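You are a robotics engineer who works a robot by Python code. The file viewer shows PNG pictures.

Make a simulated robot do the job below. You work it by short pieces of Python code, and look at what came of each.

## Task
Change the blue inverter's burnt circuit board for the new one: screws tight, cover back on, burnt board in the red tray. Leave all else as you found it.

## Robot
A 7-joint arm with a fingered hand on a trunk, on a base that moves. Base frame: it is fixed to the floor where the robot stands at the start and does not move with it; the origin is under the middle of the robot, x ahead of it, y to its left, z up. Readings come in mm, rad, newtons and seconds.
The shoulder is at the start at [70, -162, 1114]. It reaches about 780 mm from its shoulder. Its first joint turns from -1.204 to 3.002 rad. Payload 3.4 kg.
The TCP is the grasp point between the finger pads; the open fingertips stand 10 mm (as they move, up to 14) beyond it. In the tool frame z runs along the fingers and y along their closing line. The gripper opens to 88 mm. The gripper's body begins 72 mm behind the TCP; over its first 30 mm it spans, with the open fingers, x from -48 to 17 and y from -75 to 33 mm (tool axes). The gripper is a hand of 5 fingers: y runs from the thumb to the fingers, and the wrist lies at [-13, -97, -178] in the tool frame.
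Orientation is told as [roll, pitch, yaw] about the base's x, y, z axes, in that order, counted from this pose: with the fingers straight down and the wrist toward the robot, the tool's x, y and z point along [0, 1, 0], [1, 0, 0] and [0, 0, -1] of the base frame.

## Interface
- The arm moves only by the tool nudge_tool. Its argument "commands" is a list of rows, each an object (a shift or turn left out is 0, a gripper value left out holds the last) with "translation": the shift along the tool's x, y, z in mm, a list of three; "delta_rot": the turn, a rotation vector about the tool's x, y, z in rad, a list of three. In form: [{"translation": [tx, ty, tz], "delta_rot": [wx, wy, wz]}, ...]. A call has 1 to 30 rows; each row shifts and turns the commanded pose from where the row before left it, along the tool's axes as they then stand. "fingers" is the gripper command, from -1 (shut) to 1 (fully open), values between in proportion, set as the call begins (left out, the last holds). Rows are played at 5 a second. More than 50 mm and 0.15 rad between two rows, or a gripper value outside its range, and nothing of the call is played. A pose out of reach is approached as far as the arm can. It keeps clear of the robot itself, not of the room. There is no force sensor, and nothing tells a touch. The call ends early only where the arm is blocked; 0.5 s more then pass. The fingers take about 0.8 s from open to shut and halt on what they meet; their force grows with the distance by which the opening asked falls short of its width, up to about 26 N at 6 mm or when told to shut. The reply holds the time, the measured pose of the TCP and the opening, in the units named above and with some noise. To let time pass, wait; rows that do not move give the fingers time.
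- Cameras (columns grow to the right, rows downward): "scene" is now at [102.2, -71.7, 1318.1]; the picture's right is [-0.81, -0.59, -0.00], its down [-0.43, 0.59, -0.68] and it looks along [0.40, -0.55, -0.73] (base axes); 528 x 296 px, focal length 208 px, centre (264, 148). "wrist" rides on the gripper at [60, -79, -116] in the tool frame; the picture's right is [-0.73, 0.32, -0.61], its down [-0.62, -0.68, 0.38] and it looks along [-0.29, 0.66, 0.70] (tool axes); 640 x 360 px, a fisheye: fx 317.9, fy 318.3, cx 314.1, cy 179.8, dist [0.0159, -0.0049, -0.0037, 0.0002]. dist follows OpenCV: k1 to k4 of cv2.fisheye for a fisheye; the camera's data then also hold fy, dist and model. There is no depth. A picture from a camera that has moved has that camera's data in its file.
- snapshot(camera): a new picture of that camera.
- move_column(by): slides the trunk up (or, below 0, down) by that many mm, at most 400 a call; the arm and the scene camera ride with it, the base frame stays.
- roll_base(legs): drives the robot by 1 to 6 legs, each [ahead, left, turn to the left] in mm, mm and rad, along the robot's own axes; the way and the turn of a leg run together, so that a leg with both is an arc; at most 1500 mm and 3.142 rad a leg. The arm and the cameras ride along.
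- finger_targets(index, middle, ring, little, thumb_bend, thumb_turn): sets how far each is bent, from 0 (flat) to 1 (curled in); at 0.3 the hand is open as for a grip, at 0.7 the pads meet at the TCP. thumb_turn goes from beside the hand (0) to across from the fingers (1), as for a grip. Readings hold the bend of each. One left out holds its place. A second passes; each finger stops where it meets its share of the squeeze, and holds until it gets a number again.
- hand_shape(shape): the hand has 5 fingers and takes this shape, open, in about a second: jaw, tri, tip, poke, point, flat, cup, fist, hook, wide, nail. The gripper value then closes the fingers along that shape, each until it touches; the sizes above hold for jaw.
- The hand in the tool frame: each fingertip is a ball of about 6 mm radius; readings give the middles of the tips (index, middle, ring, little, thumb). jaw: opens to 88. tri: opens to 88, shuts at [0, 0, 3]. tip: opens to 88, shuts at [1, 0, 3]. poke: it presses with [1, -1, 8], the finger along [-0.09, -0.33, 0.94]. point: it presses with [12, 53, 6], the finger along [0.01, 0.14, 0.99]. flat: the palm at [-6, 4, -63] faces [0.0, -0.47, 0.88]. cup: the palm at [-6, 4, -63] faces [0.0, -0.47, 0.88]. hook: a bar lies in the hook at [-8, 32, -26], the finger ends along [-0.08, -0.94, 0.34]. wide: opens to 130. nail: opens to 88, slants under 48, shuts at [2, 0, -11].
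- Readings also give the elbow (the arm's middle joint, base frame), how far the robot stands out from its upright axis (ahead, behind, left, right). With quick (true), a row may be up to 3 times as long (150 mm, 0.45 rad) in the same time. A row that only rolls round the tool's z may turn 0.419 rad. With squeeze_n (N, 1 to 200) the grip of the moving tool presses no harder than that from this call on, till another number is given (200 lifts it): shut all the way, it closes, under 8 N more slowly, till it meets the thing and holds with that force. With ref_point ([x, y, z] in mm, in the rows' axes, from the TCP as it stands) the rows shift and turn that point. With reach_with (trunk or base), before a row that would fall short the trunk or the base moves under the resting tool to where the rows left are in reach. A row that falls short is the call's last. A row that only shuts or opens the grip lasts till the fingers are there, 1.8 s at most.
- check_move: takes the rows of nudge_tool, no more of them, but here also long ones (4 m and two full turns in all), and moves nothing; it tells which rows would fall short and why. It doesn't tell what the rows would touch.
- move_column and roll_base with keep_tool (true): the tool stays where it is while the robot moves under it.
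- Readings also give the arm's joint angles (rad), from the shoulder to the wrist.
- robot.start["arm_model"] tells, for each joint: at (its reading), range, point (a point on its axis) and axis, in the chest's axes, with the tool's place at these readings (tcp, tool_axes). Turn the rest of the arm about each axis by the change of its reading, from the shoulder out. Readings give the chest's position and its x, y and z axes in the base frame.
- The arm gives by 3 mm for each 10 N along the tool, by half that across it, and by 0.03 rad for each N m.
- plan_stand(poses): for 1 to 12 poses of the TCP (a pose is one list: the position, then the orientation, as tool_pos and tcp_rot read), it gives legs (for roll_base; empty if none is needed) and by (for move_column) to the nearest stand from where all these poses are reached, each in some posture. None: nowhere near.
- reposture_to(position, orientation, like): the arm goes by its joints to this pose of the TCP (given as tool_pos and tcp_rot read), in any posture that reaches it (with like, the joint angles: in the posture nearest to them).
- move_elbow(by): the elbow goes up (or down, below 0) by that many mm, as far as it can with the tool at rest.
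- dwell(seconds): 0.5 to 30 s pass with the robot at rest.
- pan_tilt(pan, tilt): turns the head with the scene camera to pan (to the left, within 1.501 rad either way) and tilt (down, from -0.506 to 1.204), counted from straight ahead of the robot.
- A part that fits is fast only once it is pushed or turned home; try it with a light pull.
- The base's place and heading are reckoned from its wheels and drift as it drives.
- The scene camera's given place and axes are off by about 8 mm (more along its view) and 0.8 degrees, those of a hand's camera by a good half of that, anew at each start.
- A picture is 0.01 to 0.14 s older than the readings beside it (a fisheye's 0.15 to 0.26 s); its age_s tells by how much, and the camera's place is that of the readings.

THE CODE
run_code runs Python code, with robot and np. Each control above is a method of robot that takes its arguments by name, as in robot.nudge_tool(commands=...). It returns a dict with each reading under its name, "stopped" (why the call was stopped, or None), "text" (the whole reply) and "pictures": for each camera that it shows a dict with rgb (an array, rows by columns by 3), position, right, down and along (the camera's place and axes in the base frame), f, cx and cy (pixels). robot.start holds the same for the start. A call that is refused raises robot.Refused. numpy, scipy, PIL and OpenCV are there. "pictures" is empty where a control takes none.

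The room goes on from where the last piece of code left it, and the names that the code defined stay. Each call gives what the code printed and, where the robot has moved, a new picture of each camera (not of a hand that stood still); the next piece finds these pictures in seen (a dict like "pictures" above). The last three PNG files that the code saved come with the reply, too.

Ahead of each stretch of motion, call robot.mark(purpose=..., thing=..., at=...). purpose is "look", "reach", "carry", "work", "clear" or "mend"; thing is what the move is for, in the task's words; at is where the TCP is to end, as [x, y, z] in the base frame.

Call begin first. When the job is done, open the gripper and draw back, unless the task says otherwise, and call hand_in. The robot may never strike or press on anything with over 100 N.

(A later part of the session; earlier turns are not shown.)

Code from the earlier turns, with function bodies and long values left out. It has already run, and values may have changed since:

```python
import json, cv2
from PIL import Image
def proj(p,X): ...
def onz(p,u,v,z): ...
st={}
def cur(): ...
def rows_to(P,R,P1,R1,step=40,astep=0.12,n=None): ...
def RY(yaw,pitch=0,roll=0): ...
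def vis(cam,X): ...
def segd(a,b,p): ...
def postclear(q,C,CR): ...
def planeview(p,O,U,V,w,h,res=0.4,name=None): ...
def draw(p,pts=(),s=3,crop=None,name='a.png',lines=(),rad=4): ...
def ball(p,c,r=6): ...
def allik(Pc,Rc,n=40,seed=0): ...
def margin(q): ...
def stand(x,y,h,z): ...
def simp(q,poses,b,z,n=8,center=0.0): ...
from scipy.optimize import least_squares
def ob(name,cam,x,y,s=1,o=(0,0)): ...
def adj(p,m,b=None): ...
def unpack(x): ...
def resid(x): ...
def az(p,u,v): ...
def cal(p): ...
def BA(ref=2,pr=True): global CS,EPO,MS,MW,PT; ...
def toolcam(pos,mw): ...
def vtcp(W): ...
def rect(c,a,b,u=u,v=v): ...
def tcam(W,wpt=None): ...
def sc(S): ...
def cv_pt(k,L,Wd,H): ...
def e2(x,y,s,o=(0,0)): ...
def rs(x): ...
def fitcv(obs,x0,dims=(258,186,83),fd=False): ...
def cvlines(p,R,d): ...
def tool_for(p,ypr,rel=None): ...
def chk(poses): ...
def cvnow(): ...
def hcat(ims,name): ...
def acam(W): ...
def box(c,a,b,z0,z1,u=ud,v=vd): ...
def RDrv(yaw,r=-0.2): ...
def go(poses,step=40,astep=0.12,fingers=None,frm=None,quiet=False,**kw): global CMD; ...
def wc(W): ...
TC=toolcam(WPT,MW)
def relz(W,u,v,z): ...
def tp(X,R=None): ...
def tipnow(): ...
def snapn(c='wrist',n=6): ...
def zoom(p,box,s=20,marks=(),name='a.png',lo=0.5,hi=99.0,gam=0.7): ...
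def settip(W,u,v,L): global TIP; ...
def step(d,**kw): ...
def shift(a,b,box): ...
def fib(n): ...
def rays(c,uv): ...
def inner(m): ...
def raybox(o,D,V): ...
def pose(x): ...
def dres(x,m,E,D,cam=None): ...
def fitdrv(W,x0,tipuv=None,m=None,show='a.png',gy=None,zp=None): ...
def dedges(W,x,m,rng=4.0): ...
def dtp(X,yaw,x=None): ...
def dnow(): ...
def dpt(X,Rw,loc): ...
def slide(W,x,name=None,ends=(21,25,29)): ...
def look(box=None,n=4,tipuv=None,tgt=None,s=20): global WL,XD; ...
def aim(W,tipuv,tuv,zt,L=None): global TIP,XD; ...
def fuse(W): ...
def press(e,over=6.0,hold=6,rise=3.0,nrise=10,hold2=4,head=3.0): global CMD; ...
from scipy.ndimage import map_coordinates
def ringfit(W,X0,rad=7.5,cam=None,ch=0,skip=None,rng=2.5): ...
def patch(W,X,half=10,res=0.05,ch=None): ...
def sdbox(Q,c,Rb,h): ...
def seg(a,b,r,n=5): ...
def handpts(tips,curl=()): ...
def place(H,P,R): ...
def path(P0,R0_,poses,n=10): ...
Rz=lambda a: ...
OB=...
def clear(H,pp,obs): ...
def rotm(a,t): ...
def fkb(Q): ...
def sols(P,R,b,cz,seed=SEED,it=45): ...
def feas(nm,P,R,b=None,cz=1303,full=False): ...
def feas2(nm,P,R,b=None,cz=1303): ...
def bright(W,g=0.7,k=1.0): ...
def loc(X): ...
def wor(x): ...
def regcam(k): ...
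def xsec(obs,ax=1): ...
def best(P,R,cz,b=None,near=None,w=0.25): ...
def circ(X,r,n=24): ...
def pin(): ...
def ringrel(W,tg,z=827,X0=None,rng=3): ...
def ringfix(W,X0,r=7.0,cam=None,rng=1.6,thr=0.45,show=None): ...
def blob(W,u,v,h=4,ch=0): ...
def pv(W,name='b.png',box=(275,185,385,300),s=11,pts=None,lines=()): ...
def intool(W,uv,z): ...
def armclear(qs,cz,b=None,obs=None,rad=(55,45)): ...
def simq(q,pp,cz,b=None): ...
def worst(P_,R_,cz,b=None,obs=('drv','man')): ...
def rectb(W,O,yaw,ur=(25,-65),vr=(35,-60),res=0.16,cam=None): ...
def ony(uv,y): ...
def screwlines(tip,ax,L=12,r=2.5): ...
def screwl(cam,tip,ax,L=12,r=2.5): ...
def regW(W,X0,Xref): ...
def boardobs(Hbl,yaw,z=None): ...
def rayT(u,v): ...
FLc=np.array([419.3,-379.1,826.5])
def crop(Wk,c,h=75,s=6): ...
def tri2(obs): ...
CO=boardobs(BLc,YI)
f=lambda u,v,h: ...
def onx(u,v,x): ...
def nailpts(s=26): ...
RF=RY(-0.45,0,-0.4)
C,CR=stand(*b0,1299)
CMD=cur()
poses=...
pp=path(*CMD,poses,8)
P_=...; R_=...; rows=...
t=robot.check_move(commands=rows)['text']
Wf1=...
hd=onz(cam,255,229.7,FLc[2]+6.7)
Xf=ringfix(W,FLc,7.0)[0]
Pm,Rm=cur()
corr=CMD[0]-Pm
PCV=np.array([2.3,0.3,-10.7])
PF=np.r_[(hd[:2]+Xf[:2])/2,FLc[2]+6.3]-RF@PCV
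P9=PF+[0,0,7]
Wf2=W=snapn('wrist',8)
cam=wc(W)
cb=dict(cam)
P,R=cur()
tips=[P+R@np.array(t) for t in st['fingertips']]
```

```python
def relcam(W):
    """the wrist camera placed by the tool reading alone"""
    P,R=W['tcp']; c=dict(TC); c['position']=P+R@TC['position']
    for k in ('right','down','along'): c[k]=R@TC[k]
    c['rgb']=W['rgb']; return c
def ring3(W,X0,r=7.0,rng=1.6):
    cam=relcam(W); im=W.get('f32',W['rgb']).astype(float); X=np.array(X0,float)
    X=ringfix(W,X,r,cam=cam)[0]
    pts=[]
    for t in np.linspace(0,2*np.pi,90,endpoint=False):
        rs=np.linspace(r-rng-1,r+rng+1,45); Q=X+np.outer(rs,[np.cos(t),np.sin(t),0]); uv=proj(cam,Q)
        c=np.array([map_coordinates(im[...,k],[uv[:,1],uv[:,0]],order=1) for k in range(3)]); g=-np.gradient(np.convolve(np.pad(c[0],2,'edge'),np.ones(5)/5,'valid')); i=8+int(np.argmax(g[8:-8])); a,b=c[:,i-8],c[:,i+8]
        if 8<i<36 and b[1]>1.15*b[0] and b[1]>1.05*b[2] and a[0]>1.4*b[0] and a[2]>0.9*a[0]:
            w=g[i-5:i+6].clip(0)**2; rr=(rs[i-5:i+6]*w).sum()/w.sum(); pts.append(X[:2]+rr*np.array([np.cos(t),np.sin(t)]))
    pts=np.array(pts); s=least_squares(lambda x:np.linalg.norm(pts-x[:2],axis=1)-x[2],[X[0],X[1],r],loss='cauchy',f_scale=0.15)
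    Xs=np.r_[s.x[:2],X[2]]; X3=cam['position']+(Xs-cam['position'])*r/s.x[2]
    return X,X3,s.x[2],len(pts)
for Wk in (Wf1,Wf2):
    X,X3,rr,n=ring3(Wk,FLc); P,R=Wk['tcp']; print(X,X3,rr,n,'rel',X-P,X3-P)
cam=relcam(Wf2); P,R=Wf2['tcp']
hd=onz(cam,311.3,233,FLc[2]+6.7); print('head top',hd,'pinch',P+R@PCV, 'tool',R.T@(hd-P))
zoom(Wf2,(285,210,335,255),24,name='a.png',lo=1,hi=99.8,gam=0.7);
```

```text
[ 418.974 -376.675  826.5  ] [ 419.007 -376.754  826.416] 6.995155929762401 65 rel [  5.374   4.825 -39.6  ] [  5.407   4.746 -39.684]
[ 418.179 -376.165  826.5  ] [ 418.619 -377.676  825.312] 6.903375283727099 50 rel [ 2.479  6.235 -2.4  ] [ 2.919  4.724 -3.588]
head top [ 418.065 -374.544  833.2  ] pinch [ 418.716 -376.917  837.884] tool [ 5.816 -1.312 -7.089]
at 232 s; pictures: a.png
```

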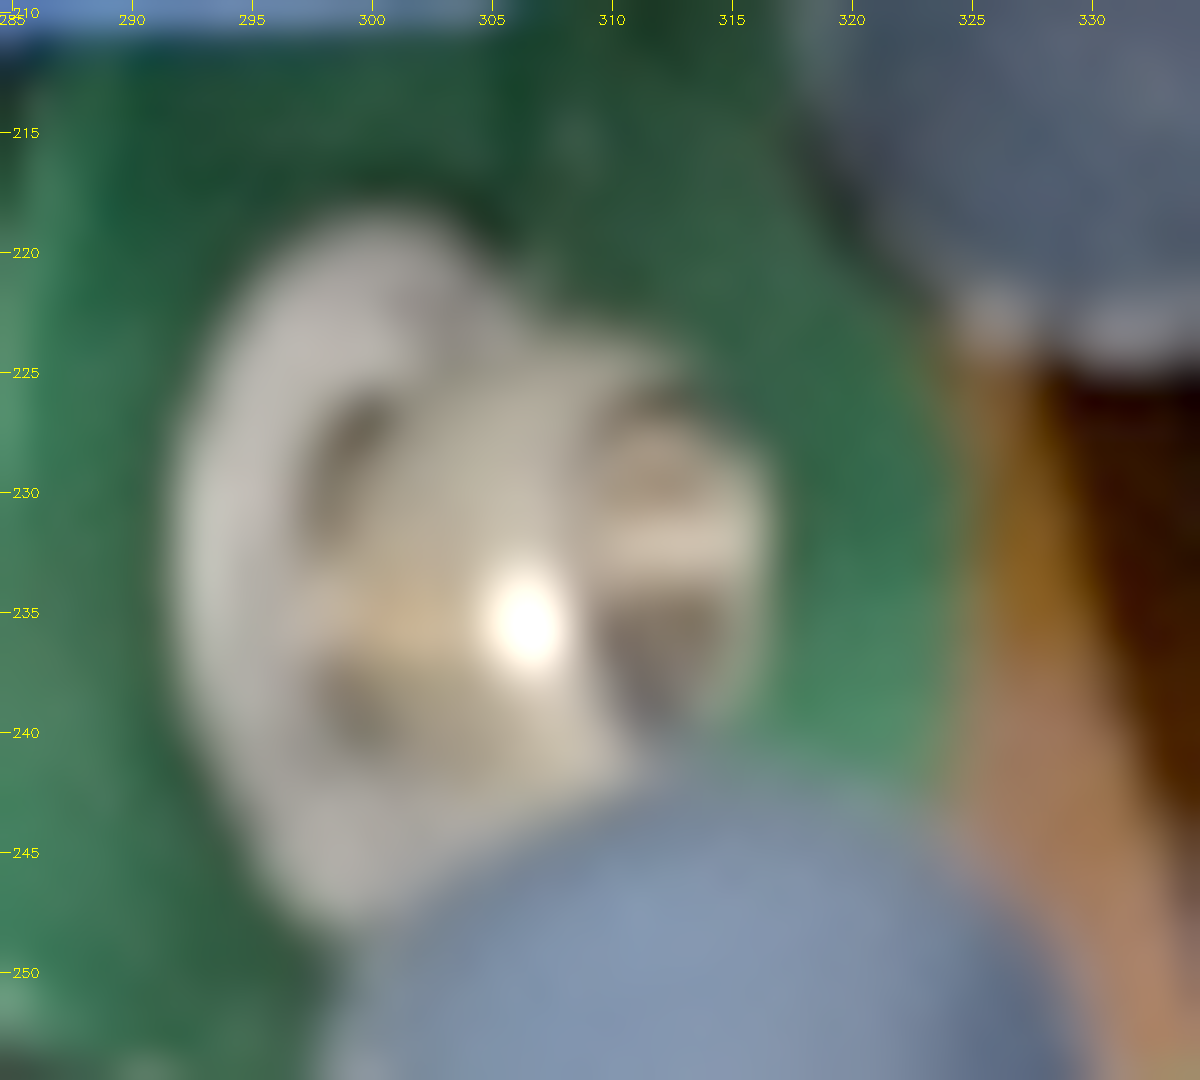

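```python
P10=CMD[0]+[-0.2,0,-6.5]
r=go([(P10,RF,3.5),(P10,RF),(P10,RF)])
Wf3=W=snapn('wrist',6); print(st['fingertips'],st['bend']); 
try: X,X3,rr,n=ring3(W,FLc); print(X-W['tcp'][0],X3-W['tcp'][0],rr,n)
except Exception as e: print(e)
a=zoom(W,(290,205,345,260),16,name=None,lo=1,hi=99.8,gam=0.7)
r=go([(P10,RF)]*3,fingers=-1,squeeze_n=2.5)
Wf4=W=snapn('wrist',6); print(st['fingertips'],st['bend'])
b=zoom(W,(290,205,345,260),16,name=None,lo=1,hi=99.8,gam=0.7); Image.fromarray(np.hstack([a,b])).save('a.png')
```

```text
stop None t 233.1 pos [414.8, -381.1, 824.6] rot [-0.396, 0.002, -0.452] w 15.4 q [0.986, 1.333, -2.178, 1.796, -0.023, -1.004, 1.923] elb [266.9, -366.8, 1231.0]
[[2.5, 13.6, -9.5], [-7.0, -3.8, -40.4], [-21.4, -6.7, -47.5], [-31.2, -7.6, -52.6], [2.3, -13.1, -10.6]] [0.72, 0.93, 0.95, 0.97, 0.5, 1.0]
[2.094 4.097 1.9  ] [ 3.273  0.021 -1.047] 6.752972181091888 46
stop None t 234.5 pos [416.6, -382.4, 824.5] rot [-0.395, 0.002, -0.454] w 5.4 q [0.988, 1.333, -2.176, 1.794, -0.019, -1.004, 1.922] elb [266.9, -366.8, 1231.0]
[[3.5, 9.6, -9.3], [-7.1, -4.0, -43.6], [-20.6, -5.0, -50.3], [-29.2, -5.6, -55.1], [2.0, -8.5, -11.9]] [0.74, 0.96, 0.98, 0.99, 0.5, 1.0]
at 235 s; pictures: scene, wrist, a.png
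```

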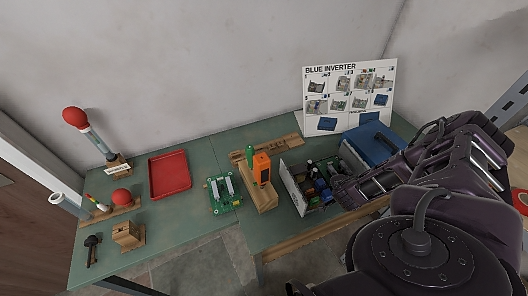

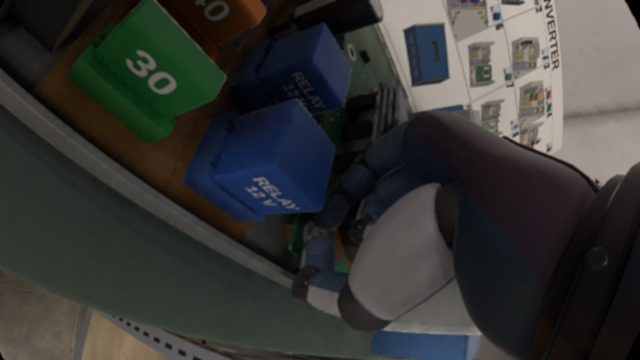

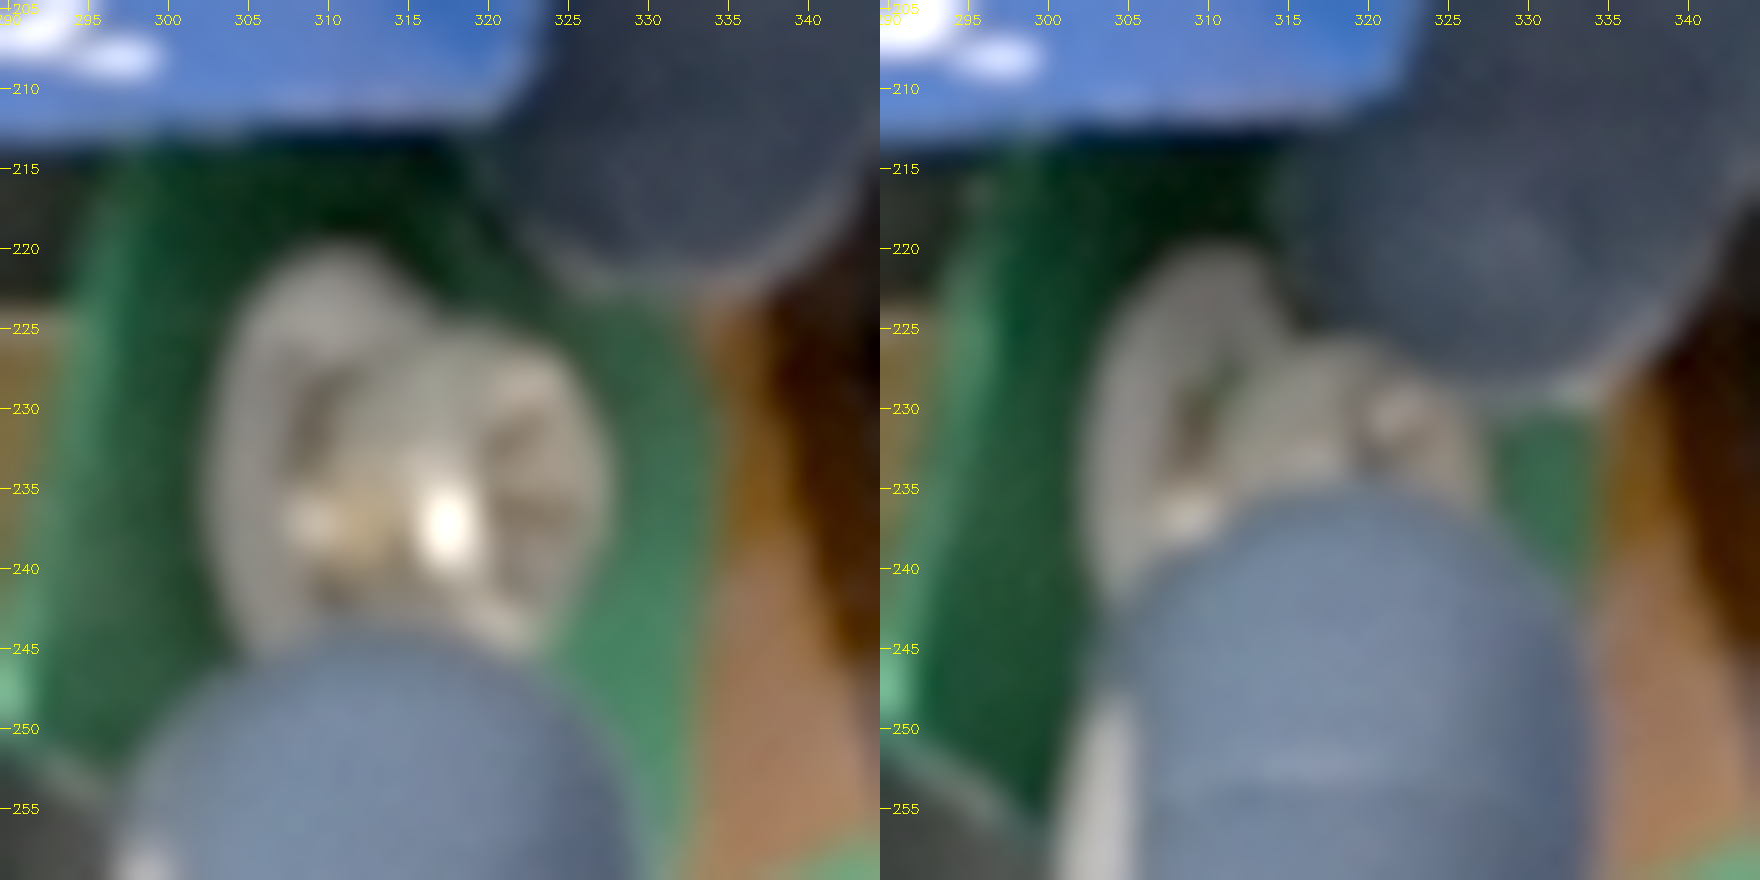

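```python
P11=P10+[0,0,12]; P12=P10+[-1.5,0,28]
robot.mark(purpose='carry',thing='front-left screw to the new board',at=[588,10,822])
r=go([(P11,RF,4),(P12,RF,8),(P12,RF),(P12,RF)])
Wf5=W=snapn('wrist',8); print(st['fingertips'],st['bend'])
zoom(W,(255,200,345,265),15,name='a.png',lo=1,hi=99.8,gam=0.7);
```

```text
stop None t 236.4 pos [413.6, -382.6, 851.5] rot [-0.395, 0.002, -0.454] w 0.2 q [1.035, 1.424, -2.15, 1.895, 0.01, -1.023, 1.826] elb [245.8, -373.8, 1247.3]
[[4.0, 3.0, -10.3], [-8.6, -3.0, -42.7], [-20.6, -5.0, -50.3], [-30.9, -6.2, -55.2], [1.8, -6.1, -10.6]] [0.76, 0.96, 0.98, 0.99, 0.54, 1.0]
at 236 s; pictures: scene, wrist, a.png
```

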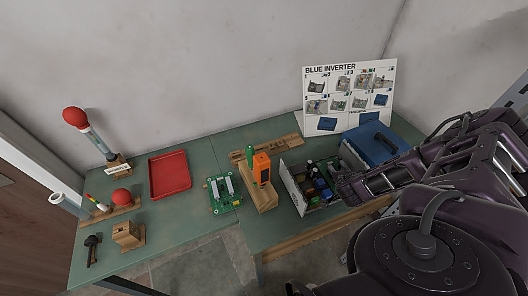

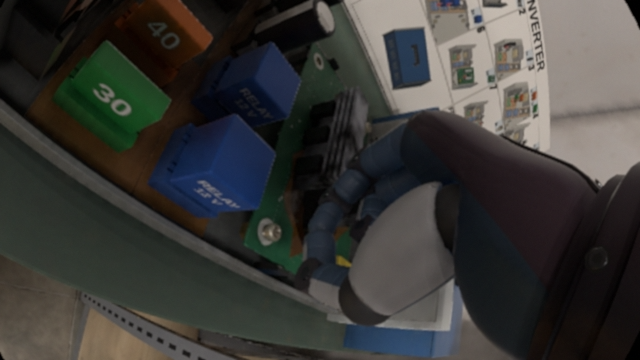

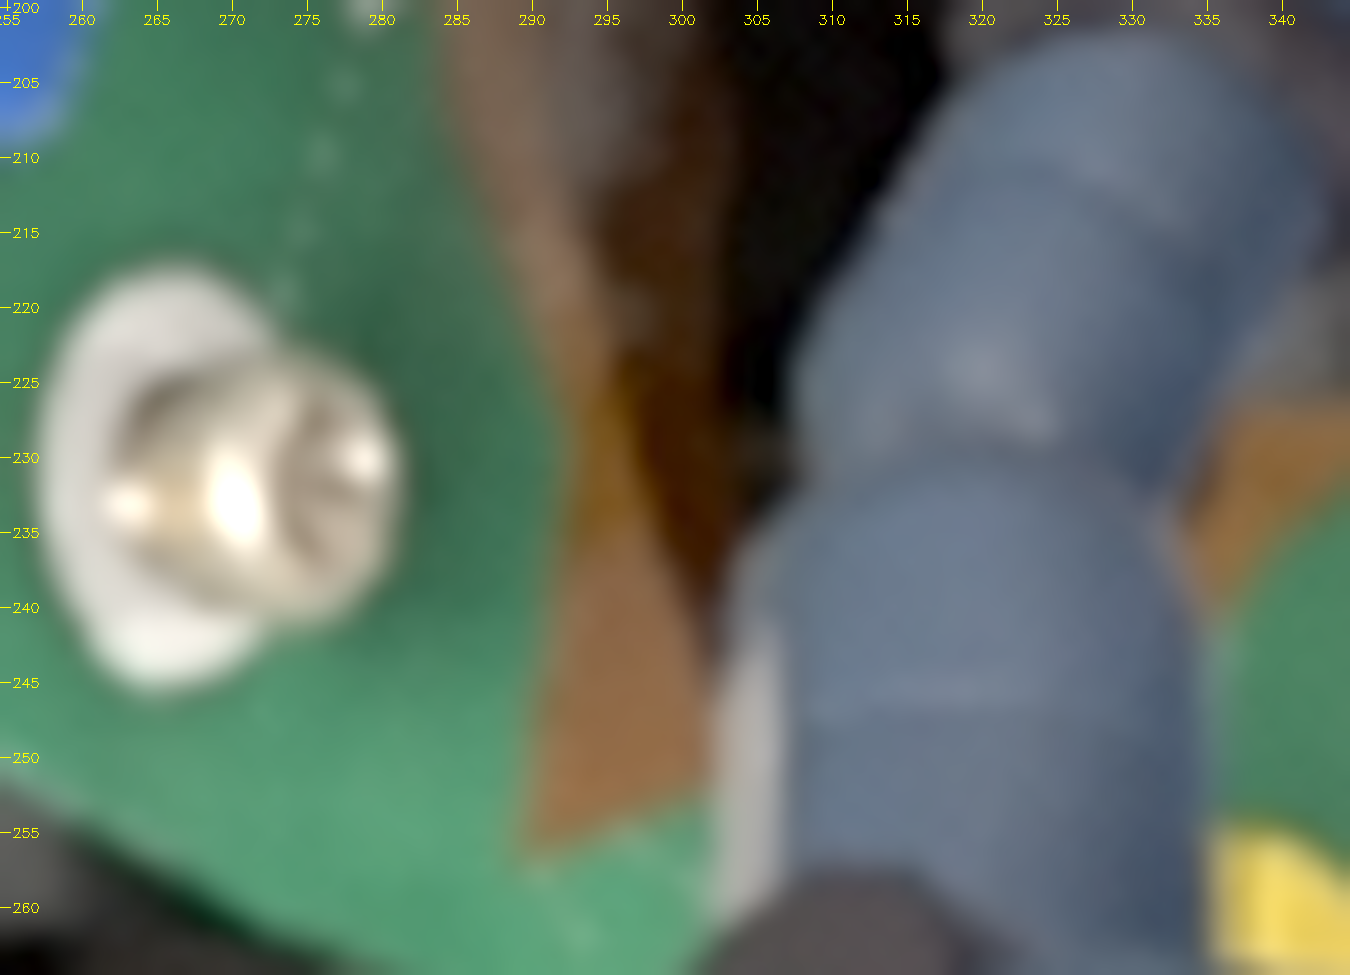

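```python
RF2=RY(-0.41,0,-0.32)
Cpin=P10+RF@PCV+[0,0,-1.5]; P13=Cpin-RF2@PCV
robot.mark(purpose='mend',thing='front-left screw',at=P13.round().tolist())
r=go([(P13+[-0.5,0,22],RF2),(P13+[0,0,16],RF2),(P13+[0,0,8],RF2),(P13,RF2,4),(P13,RF2),(P13,RF2)],fingers=14/44-1,squeeze_n=20)
Wf6=W=snapn('wrist',8); print(st['fingertips'],st['bend']); 
try: X,X3,rr,n=ring3(W,FLc); print(X-W['tcp'][0],X3-W['tcp'][0],rr,n, W['tcp'][1]@PCV)
except Exception as e: print(e)
ft=np.array(st['fingertips']); mid=(ft[0]+ft[4])/2
zoom(W,(290,195,350,265),16,marks=[proj(TC,ft[0]),proj(TC,ft[4]),proj(TC,mid)],name='a.png',lo=1,hi=99.8,gam=0.7);
```

```text
stop None t 238.1 pos [414.9, -381.2, 823.9] rot [-0.323, -0.001, -0.412] w 14.4 q [0.955, 1.372, -2.154, 1.785, -0.106, -0.897, 1.974] elb [256.2, -372.3, 1233.0]
[[1.2, 13.6, -11.3], [-6.4, -3.1, -39.4], [-21.2, -6.5, -45.6], [-31.1, -6.6, -51.7], [1.9, -13.3, -11.1]] [0.72, 0.93, 0.95, 0.96, 0.5, 1.0]
[3.222 1.128 2.6  ] [2.579 2.792 3.924] 7.108566171521173 40 [2.5   4.994 9.417]
at 238 s; pictures: scene, wrist, a.png
```

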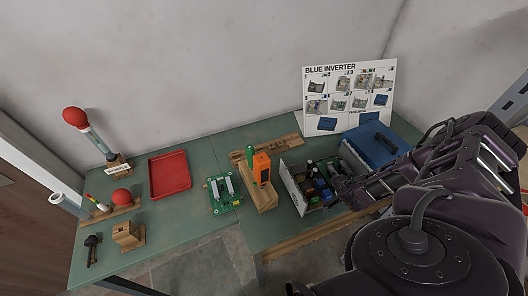

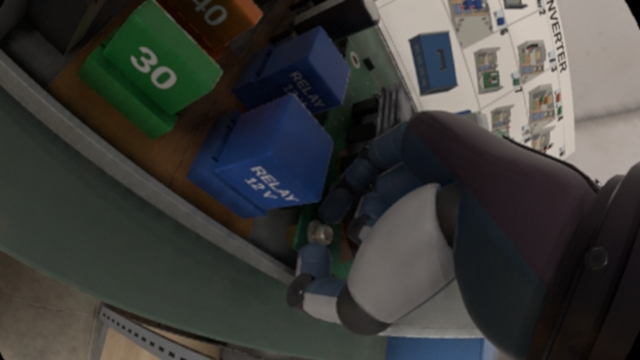

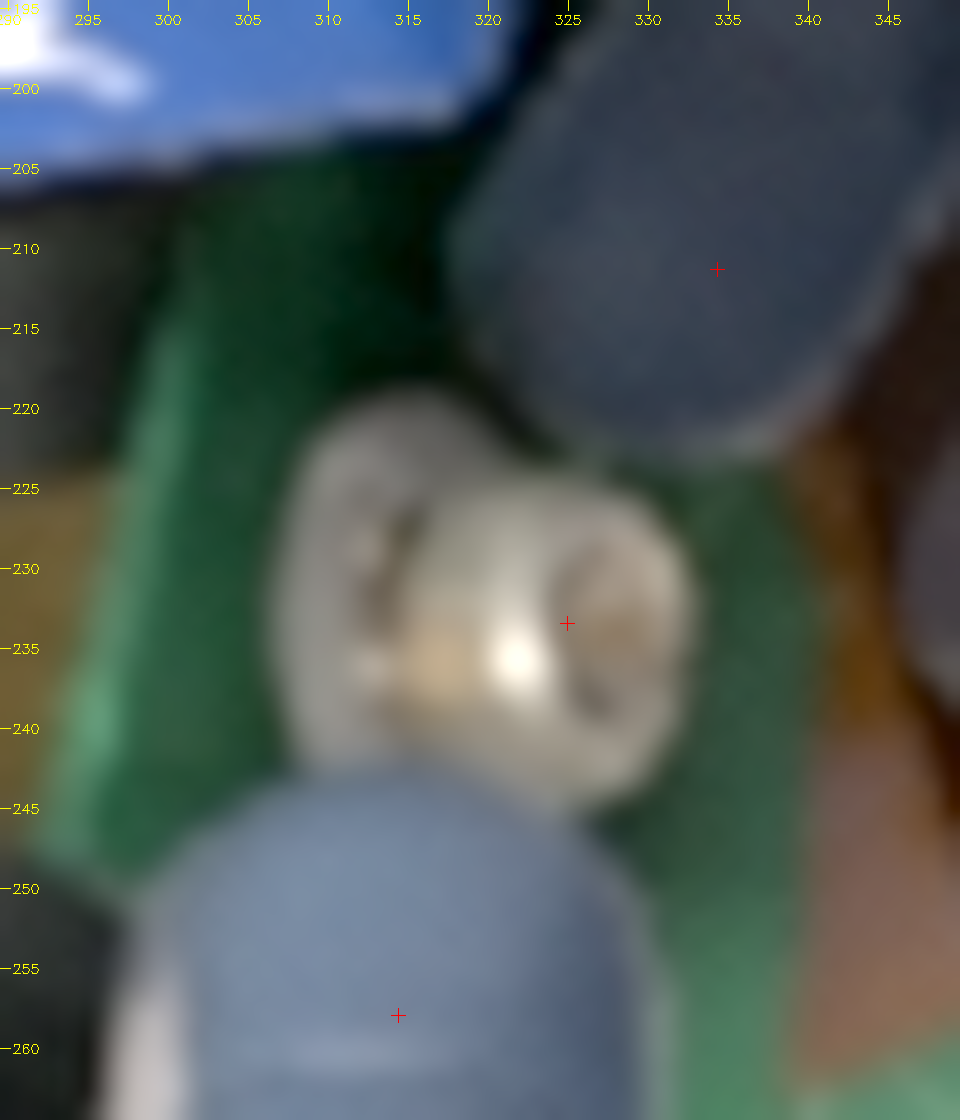

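```python
P14=P13+[-0.5,-2.5,0]
r=go([(P14+[0,0,2],RF2),(P14,RF2),(P14,RF2),(P14,RF2)])
Wf7=W=snapn('wrist',8); print(st['fingertips'],st['bend']); 
try: X,X3,rr,n=ring3(W,FLc); print(X-W['tcp'][0],X3-W['tcp'][0],rr,n, W['tcp'][1]@PCV)
except Exception as e: print(e)
ft=np.array(st['fingertips']); mid=(ft[0]+ft[4])/2
zoom(W,(290,195,350,265),16,marks=[proj(TC,ft[0]),proj(TC,ft[4]),proj(TC,mid)],name='a.png',lo=1,hi=99.8,gam=0.7);
```

```text
stop None t 239.2 pos [415.9, -382.9, 823.8] rot [-0.324, -0.004, -0.409] w 14.1 q [0.953, 1.375, -2.152, 1.782, -0.112, -0.888, 1.972] elb [258.6, -367.4, 1236.0]
[[2.3, 13.1, -11.0], [-6.4, -3.1, -39.4], [-21.2, -6.5, -45.6], [-29.6, -6.6, -52.2], [1.9, -13.3, -11.1]] [0.73, 0.93, 0.95, 0.96, 0.5, 1.0]
[2.919 3.905 2.7  ] [3.323 2.869 1.849] 6.931644702977312 41 [2.463 5.022 9.412]
at 239 s; pictures: scene, wrist, a.png
```

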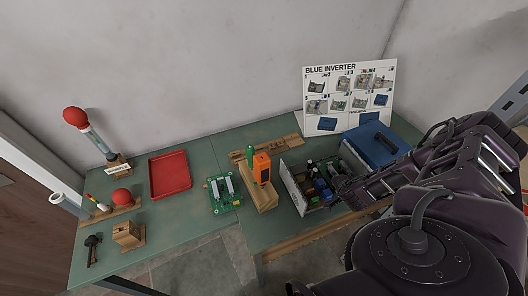

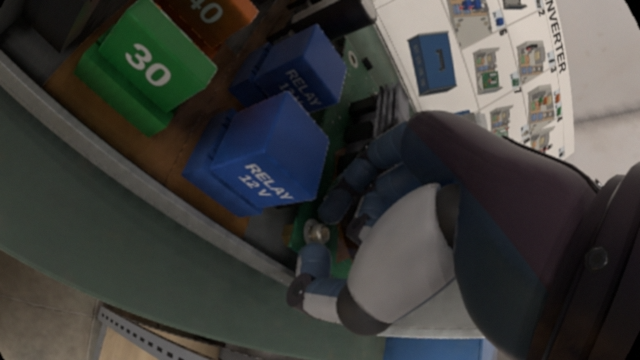

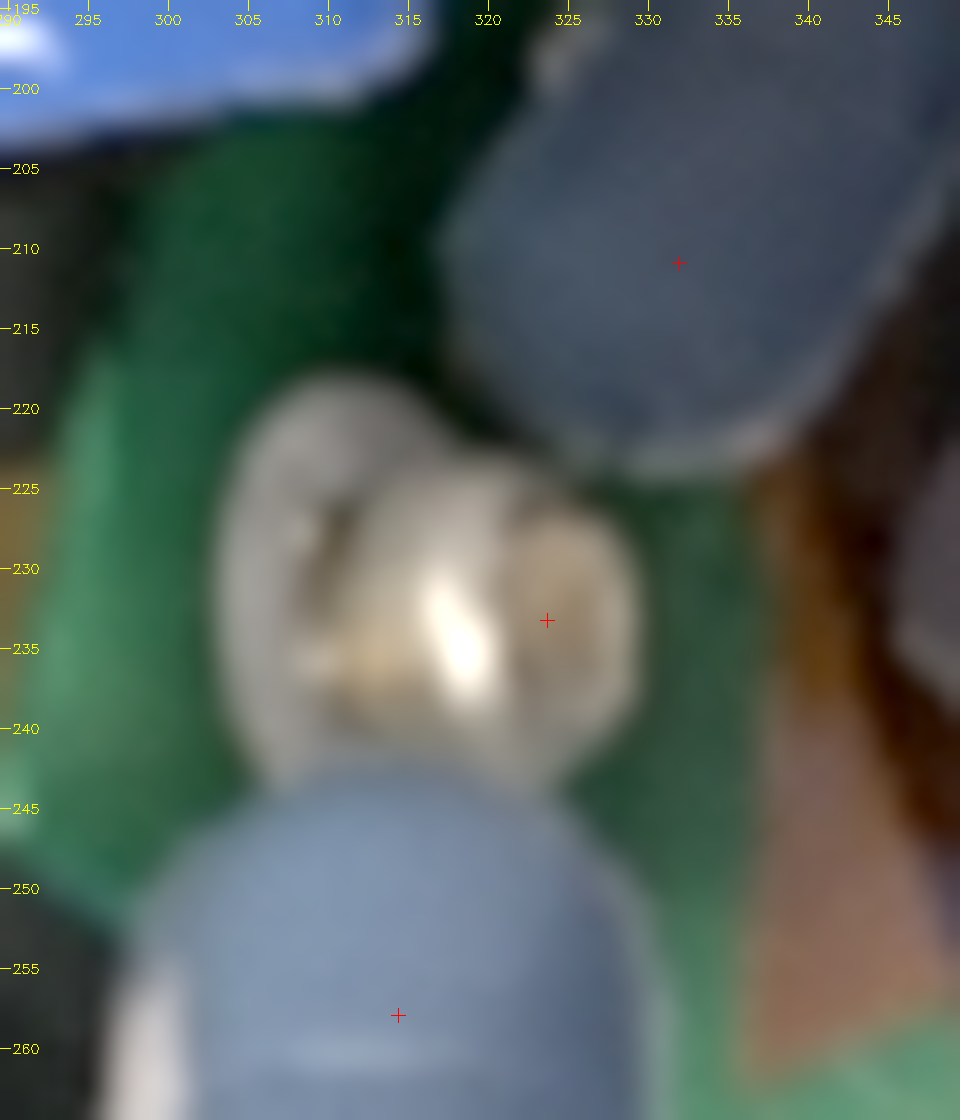

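```python
P15=P14+[0,0,-1.5]
r=go([(P15,RF2),(P15,RF2),(P15,RF2)])
Wf8=W=snapn('wrist',8); print(st['fingertips'],st['bend']); 
try: X,X3,rr,n=ring3(W,FLc); print(X-W['tcp'][0],X3-W['tcp'][0],rr,n, W['tcp'][1]@PCV)
except Exception as e: print(e)
ft=np.array(st['fingertips']); mid=(ft[0]+ft[4])/2
a=zoom(Wf7,(290,195,350,265),15,name=None,lo=1,hi=99.8,gam=0.7)
b=zoom(W,(290,195,350,265),15,marks=[proj(TC,ft[0]),proj(TC,ft[4]),proj(TC,mid)],name=None,lo=1,hi=99.8,gam=0.7); Image.fromarray(np.hstack([a,b])).save('a.png')
def shift(Wa,Wb,box):
    A=Wa['f32'][box[1]:box[3],box[0]:box[2]].mean(2).astype(np.float32); B=Wb['f32'][box[1]:box[3],box[0]:box[2]].mean(2).astype(np.float32)
    M=np.eye(2,3,dtype=np.float32); 
    try: _,M=cv2.findTransformECC(A,B,M,cv2.MOTION_TRANSLATION,(3,100,1e-6),None,1)
    except Exception as e: return None
    return M[:,2].round(2)
print('ring',shift(Wf7,Wf8,(298,215,318,238)),'thumb',shift(Wf7,Wf8,(288,255,335,295)),'index',shift(Wf7,Wf8,(325,175,360,215)),'relay',shift(Wf7,Wf8,(240,140,310,205)))
```

```text
stop None t 239.9 pos [415.1, -381.3, 823.0] rot [-0.324, -0.006, -0.407] w 13.7 q [0.949, 1.372, -2.152, 1.777, -0.117, -0.887, 1.977] elb [253.8, -368.5, 1232.7]
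[[2.3, 13.8, -9.8], [-6.4, -3.1, -39.4], [-21.2, -6.5, -45.6], [-29.6, -6.6, -52.2], [1.9, -13.3, -11.1]] [0.72, 0.93, 0.95, 0.96, 0.5, 1.0]
[2.771 3.719 3.5  ] [2.751 3.792 3.576] 7.006212678776201 45 [2.435 5.034 9.413]
ring [1.67 0.22] thumb [ 0.03 -0.02] index [0.13 0.26] relay [2.51 0.13]
at 240 s; pictures: scene, wrist, a.png
```

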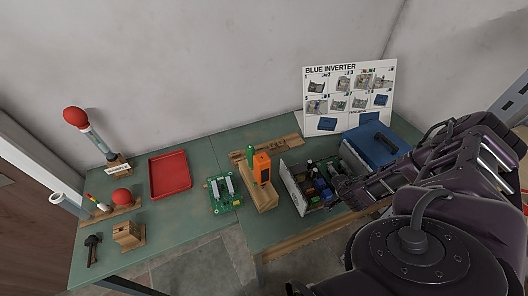

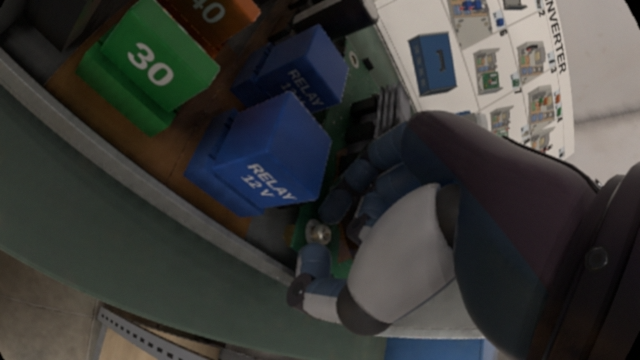

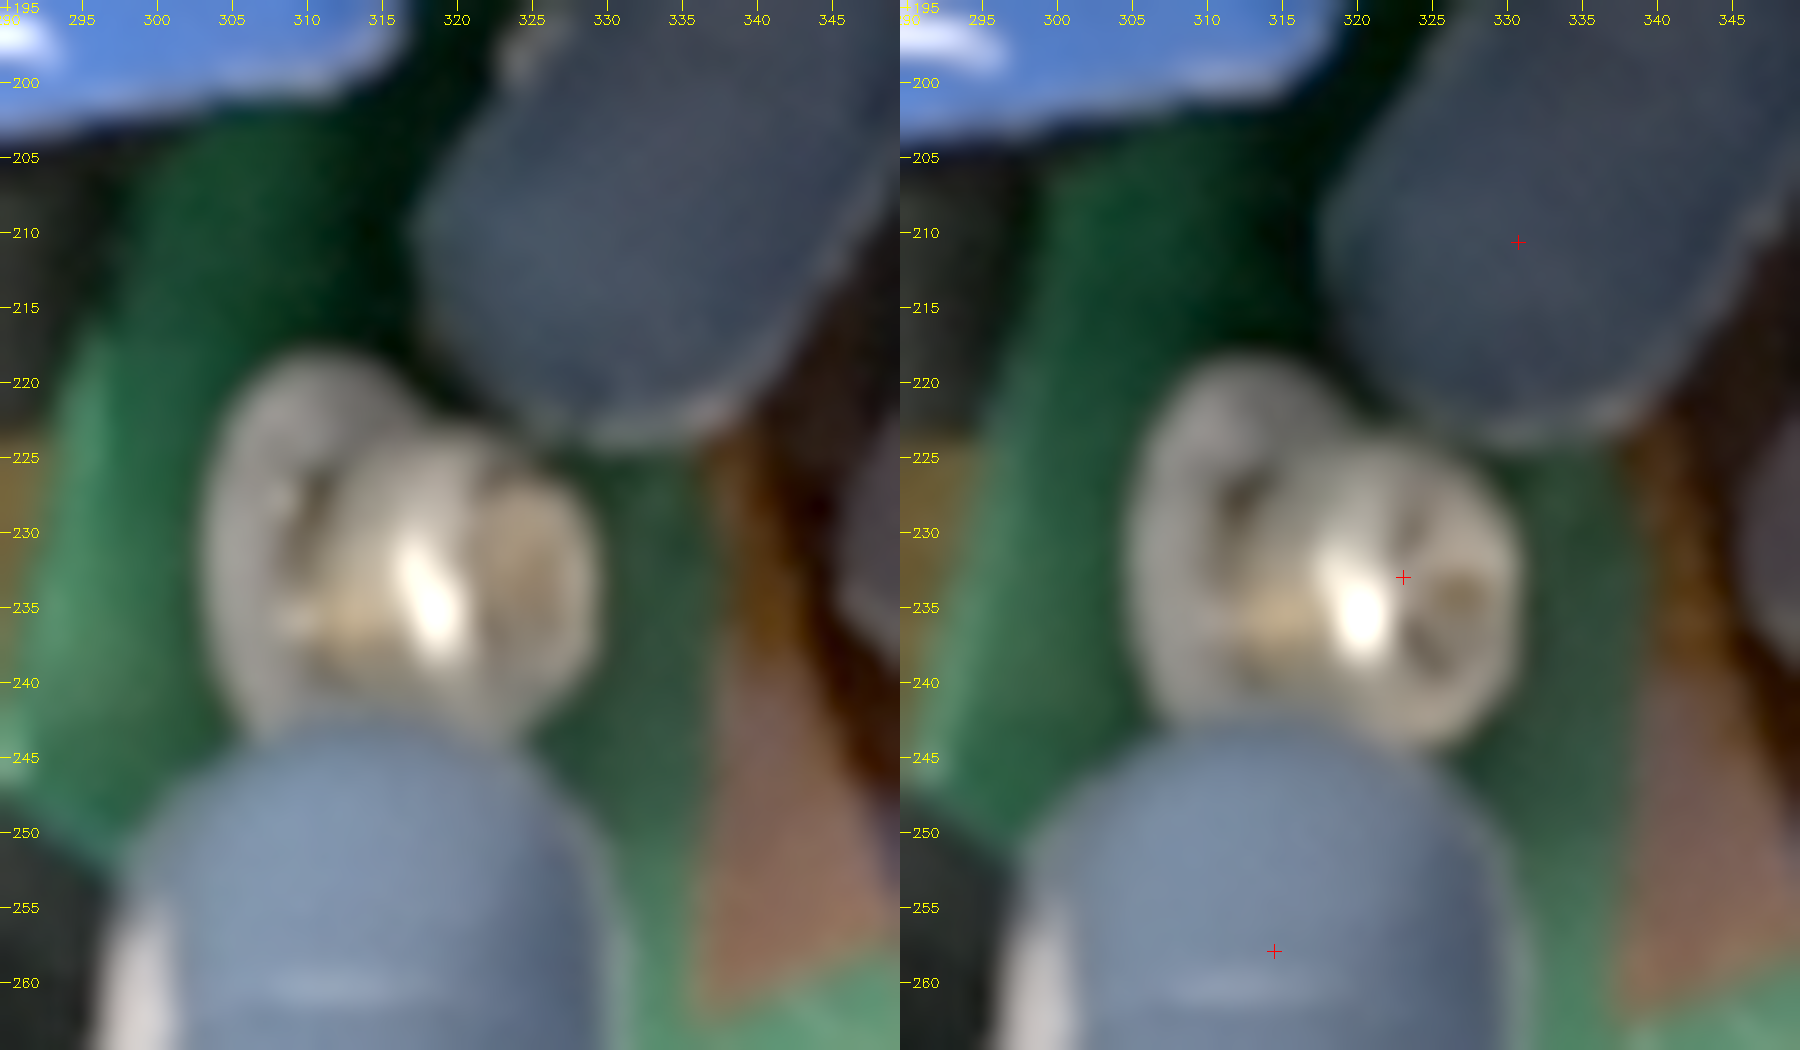

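```python
P16=P15+[-0.4,-0.9,0]
r=go([(P16,RF2),(P16,RF2)])
r=go([(P16,RF2)]*3,fingers=-1,squeeze_n=5)
Wf9=W=snapn('wrist',6); print(st['fingertips'],st['bend'])
a=zoom(W,(280,205,345,265),14,name=None,lo=1,hi=99.8,gam=0.7)
P17=P16+[0,0,8]
r=go([(P17,RF2,4),(P17,RF2),(P17,RF2)])
Wf10=W=snapn('wrist',6); print(st['fingertips'],st['bend'])
b=zoom(W,(280,205,345,265),14,name=None,lo=1,hi=99.8,gam=0.7); Image.fromarray(np.hstack([a,b])).save('a.png')
```

```text
stop None t 241.0 pos [414.9, -381.4, 822.6] rot [-0.324, 0.0, -0.404] w 14.8 q [0.949, 1.372, -2.15, 1.773, -0.117, -0.88, 1.976] elb [253.8, -368.5, 1232.7]
stop None t 242.5 pos [416.1, -384.4, 823.1] rot [-0.321, 0.002, -0.408] w 4.9 q [0.953, 1.374, -2.149, 1.772, -0.106, -0.876, 1.969] elb [259.8, -370.7, 1236.7]
[[3.4, 8.3, -11.1], [-7.3, -2.8, -45.4], [-20.9, -6.3, -51.1], [-29.6, -6.8, -56.9], [2.5, -9.0, -11.7]] [0.74, 0.98, 0.99, 1.0, 0.5, 1.0]
stop None t 243.8 pos [415.3, -384.4, 828.0] rot [-0.322, 0.004, -0.412] w 2.0 q [0.965, 1.395, -2.143, 1.794, -0.093, -0.88, 1.943] elb [251.1, -375.1, 1238.1]
[[2.8, 5.5, -10.7], [-7.4, -1.6, -45.8], [-21.4, -5.2, -52.6], [-29.8, -6.0, -57.1], [1.8, -8.5, -12.1]] [0.75, 0.98, 0.99, 1.0, 0.51, 1.0]
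at 244 s; pictures: scene, wrist, a.png
```

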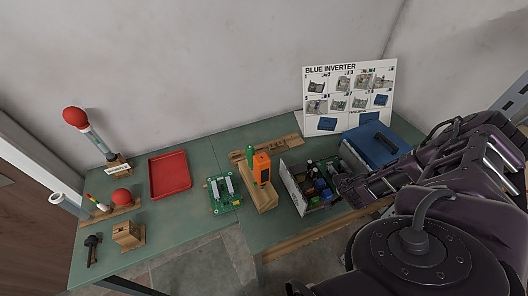

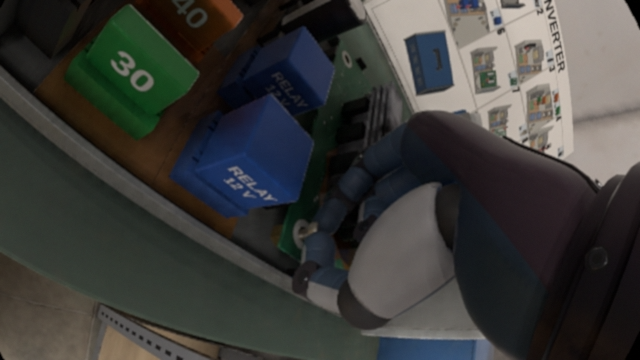

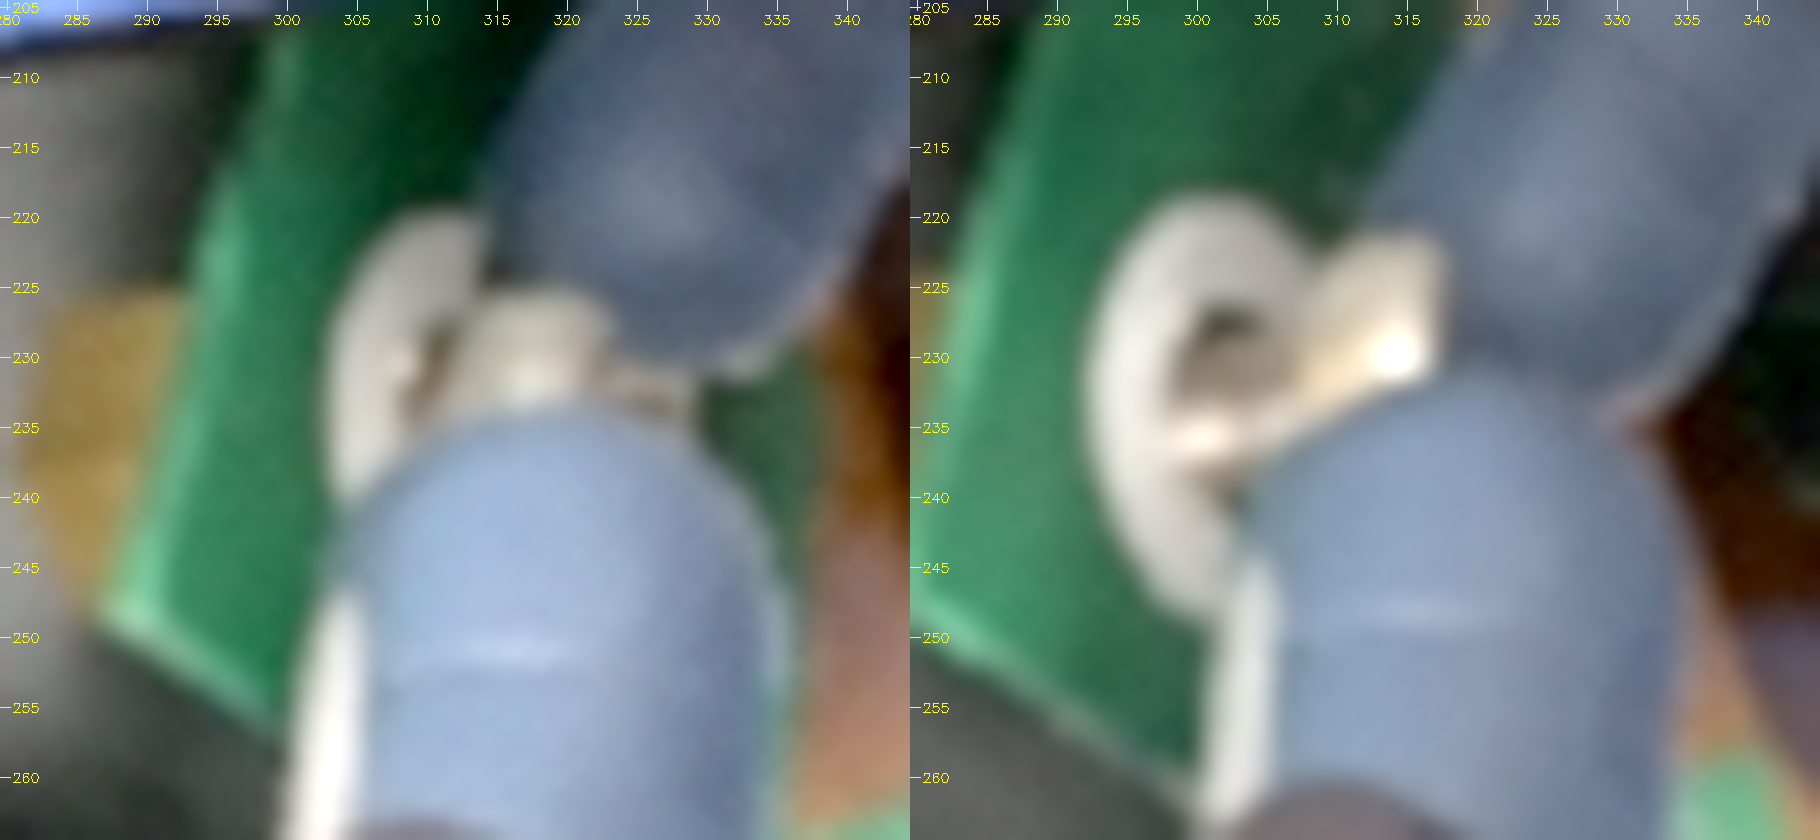

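```python
Wf11=W=snapn('wrist',14); print(robot.snapshot(camera='wrist').get('time_s'),st['time_s'])
try: X,X3,rr,n=ring3(W,FLc); P,R=W['tcp']; print(X-P,X3-P,rr,n, R@PCV,'ring in tool',R.T@(X-P),R.T@(X3-P))
except Exception as e: print(e)
zoom(W,(285,205,340,260),22,name='a.png',lo=1,hi=99.9,gam=0.8);
```

```text
None 243.8
[ 2.364  6.076 -1.5  ] [ 2.068  6.89  -0.785] 7.055232458629604 54 [2.539 4.967 9.421] ring in tool [ 6.654 -0.261 -0.638] [ 7.024 -0.86  -1.512]
at 244 s; pictures: a.png
```

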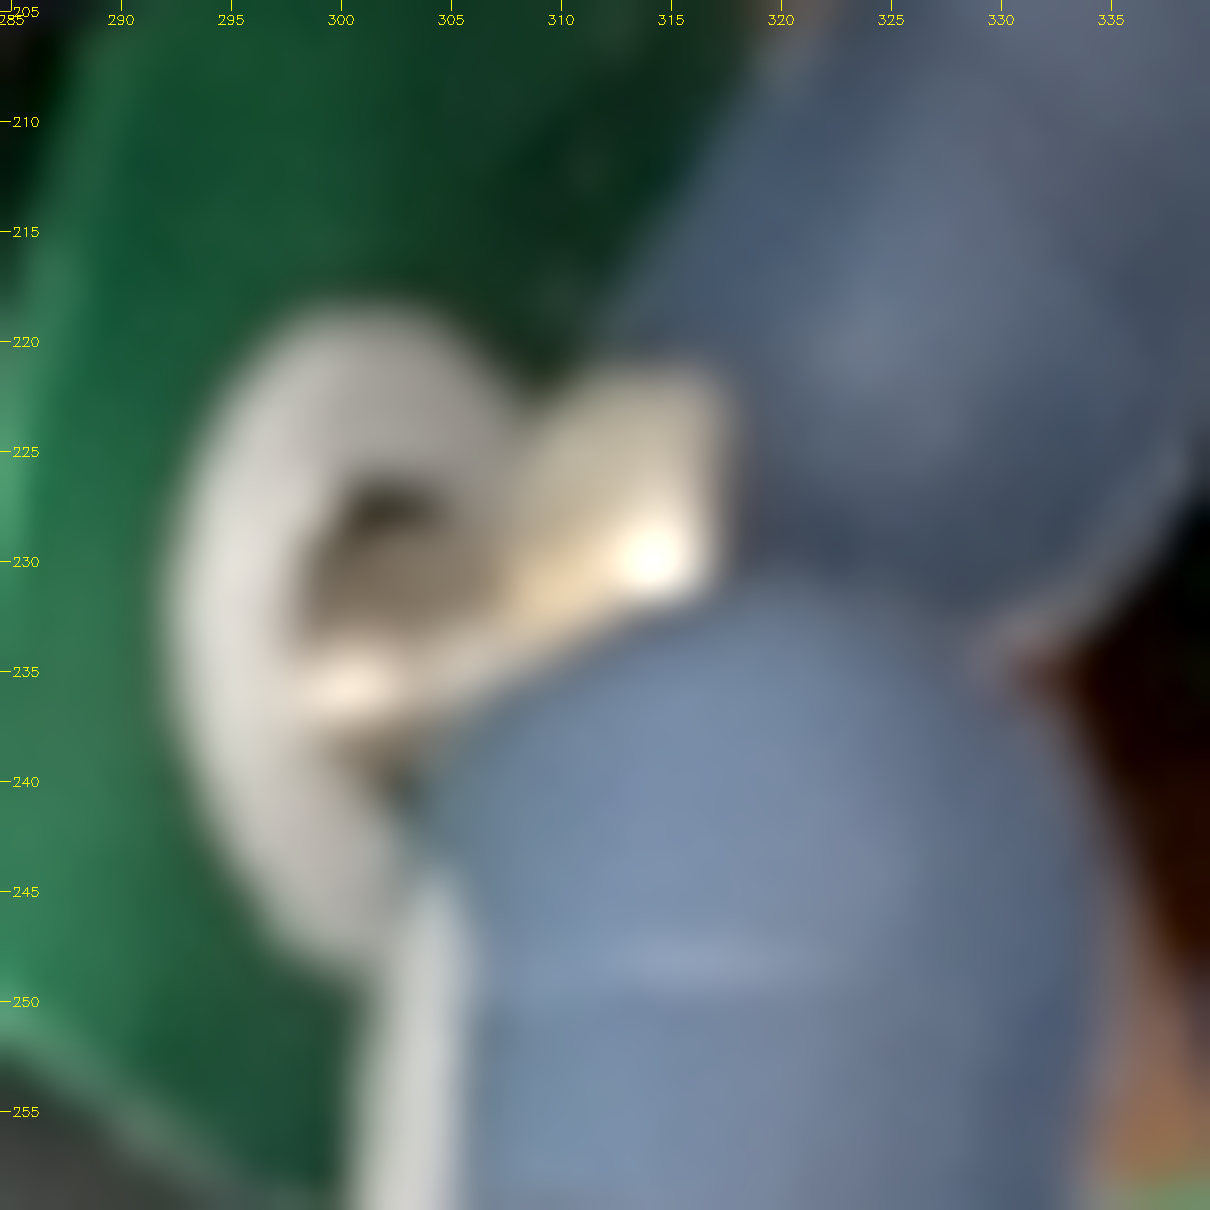

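```python
P18=P17+[0.3,1.0,3]
r=go([(P18,RF2)]*7)
Wf12=W=snapn('wrist',10); print(st['fingertips'],st['bend'])
try: X,X3,rr,n=ring3(W,FLc); P,R=W['tcp']; print(X-P,X3-P,rr,n, R@PCV)
except Exception as e: print(e)
a=zoom(Wf11,(280,205,340,260),15,name=None,lo=1,hi=99.9,gam=0.8); b=zoom(W,(280,205,340,260),15,name=None,lo=1,hi=99.9,gam=0.8); Image.fromarray(np.hstack([a,b])).save('a.png')
```

```text
stop None t 245.8 pos [413.3, -385.2, 832.0] rot [-0.321, 0.003, -0.412] w 0.2 q [0.969, 1.407, -2.14, 1.806, -0.087, -0.881, 1.932] elb [250.4, -369.6, 1240.1]
[[3.8, 4.0, -10.8], [-6.9, -3.3, -47.9], [-21.2, -4.2, -53.7], [-31.3, -5.5, -57.9], [2.3, -5.9, -11.7]] [0.76, 1.0, 1.0, 1.0, 0.54, 1.0]
[ 3.248  6.895 -5.5  ] [ 3.714  5.598 -6.666] 6.915390390871052 85 [2.527 4.962 9.427]
at 246 s; pictures: scene, wrist, a.png
```

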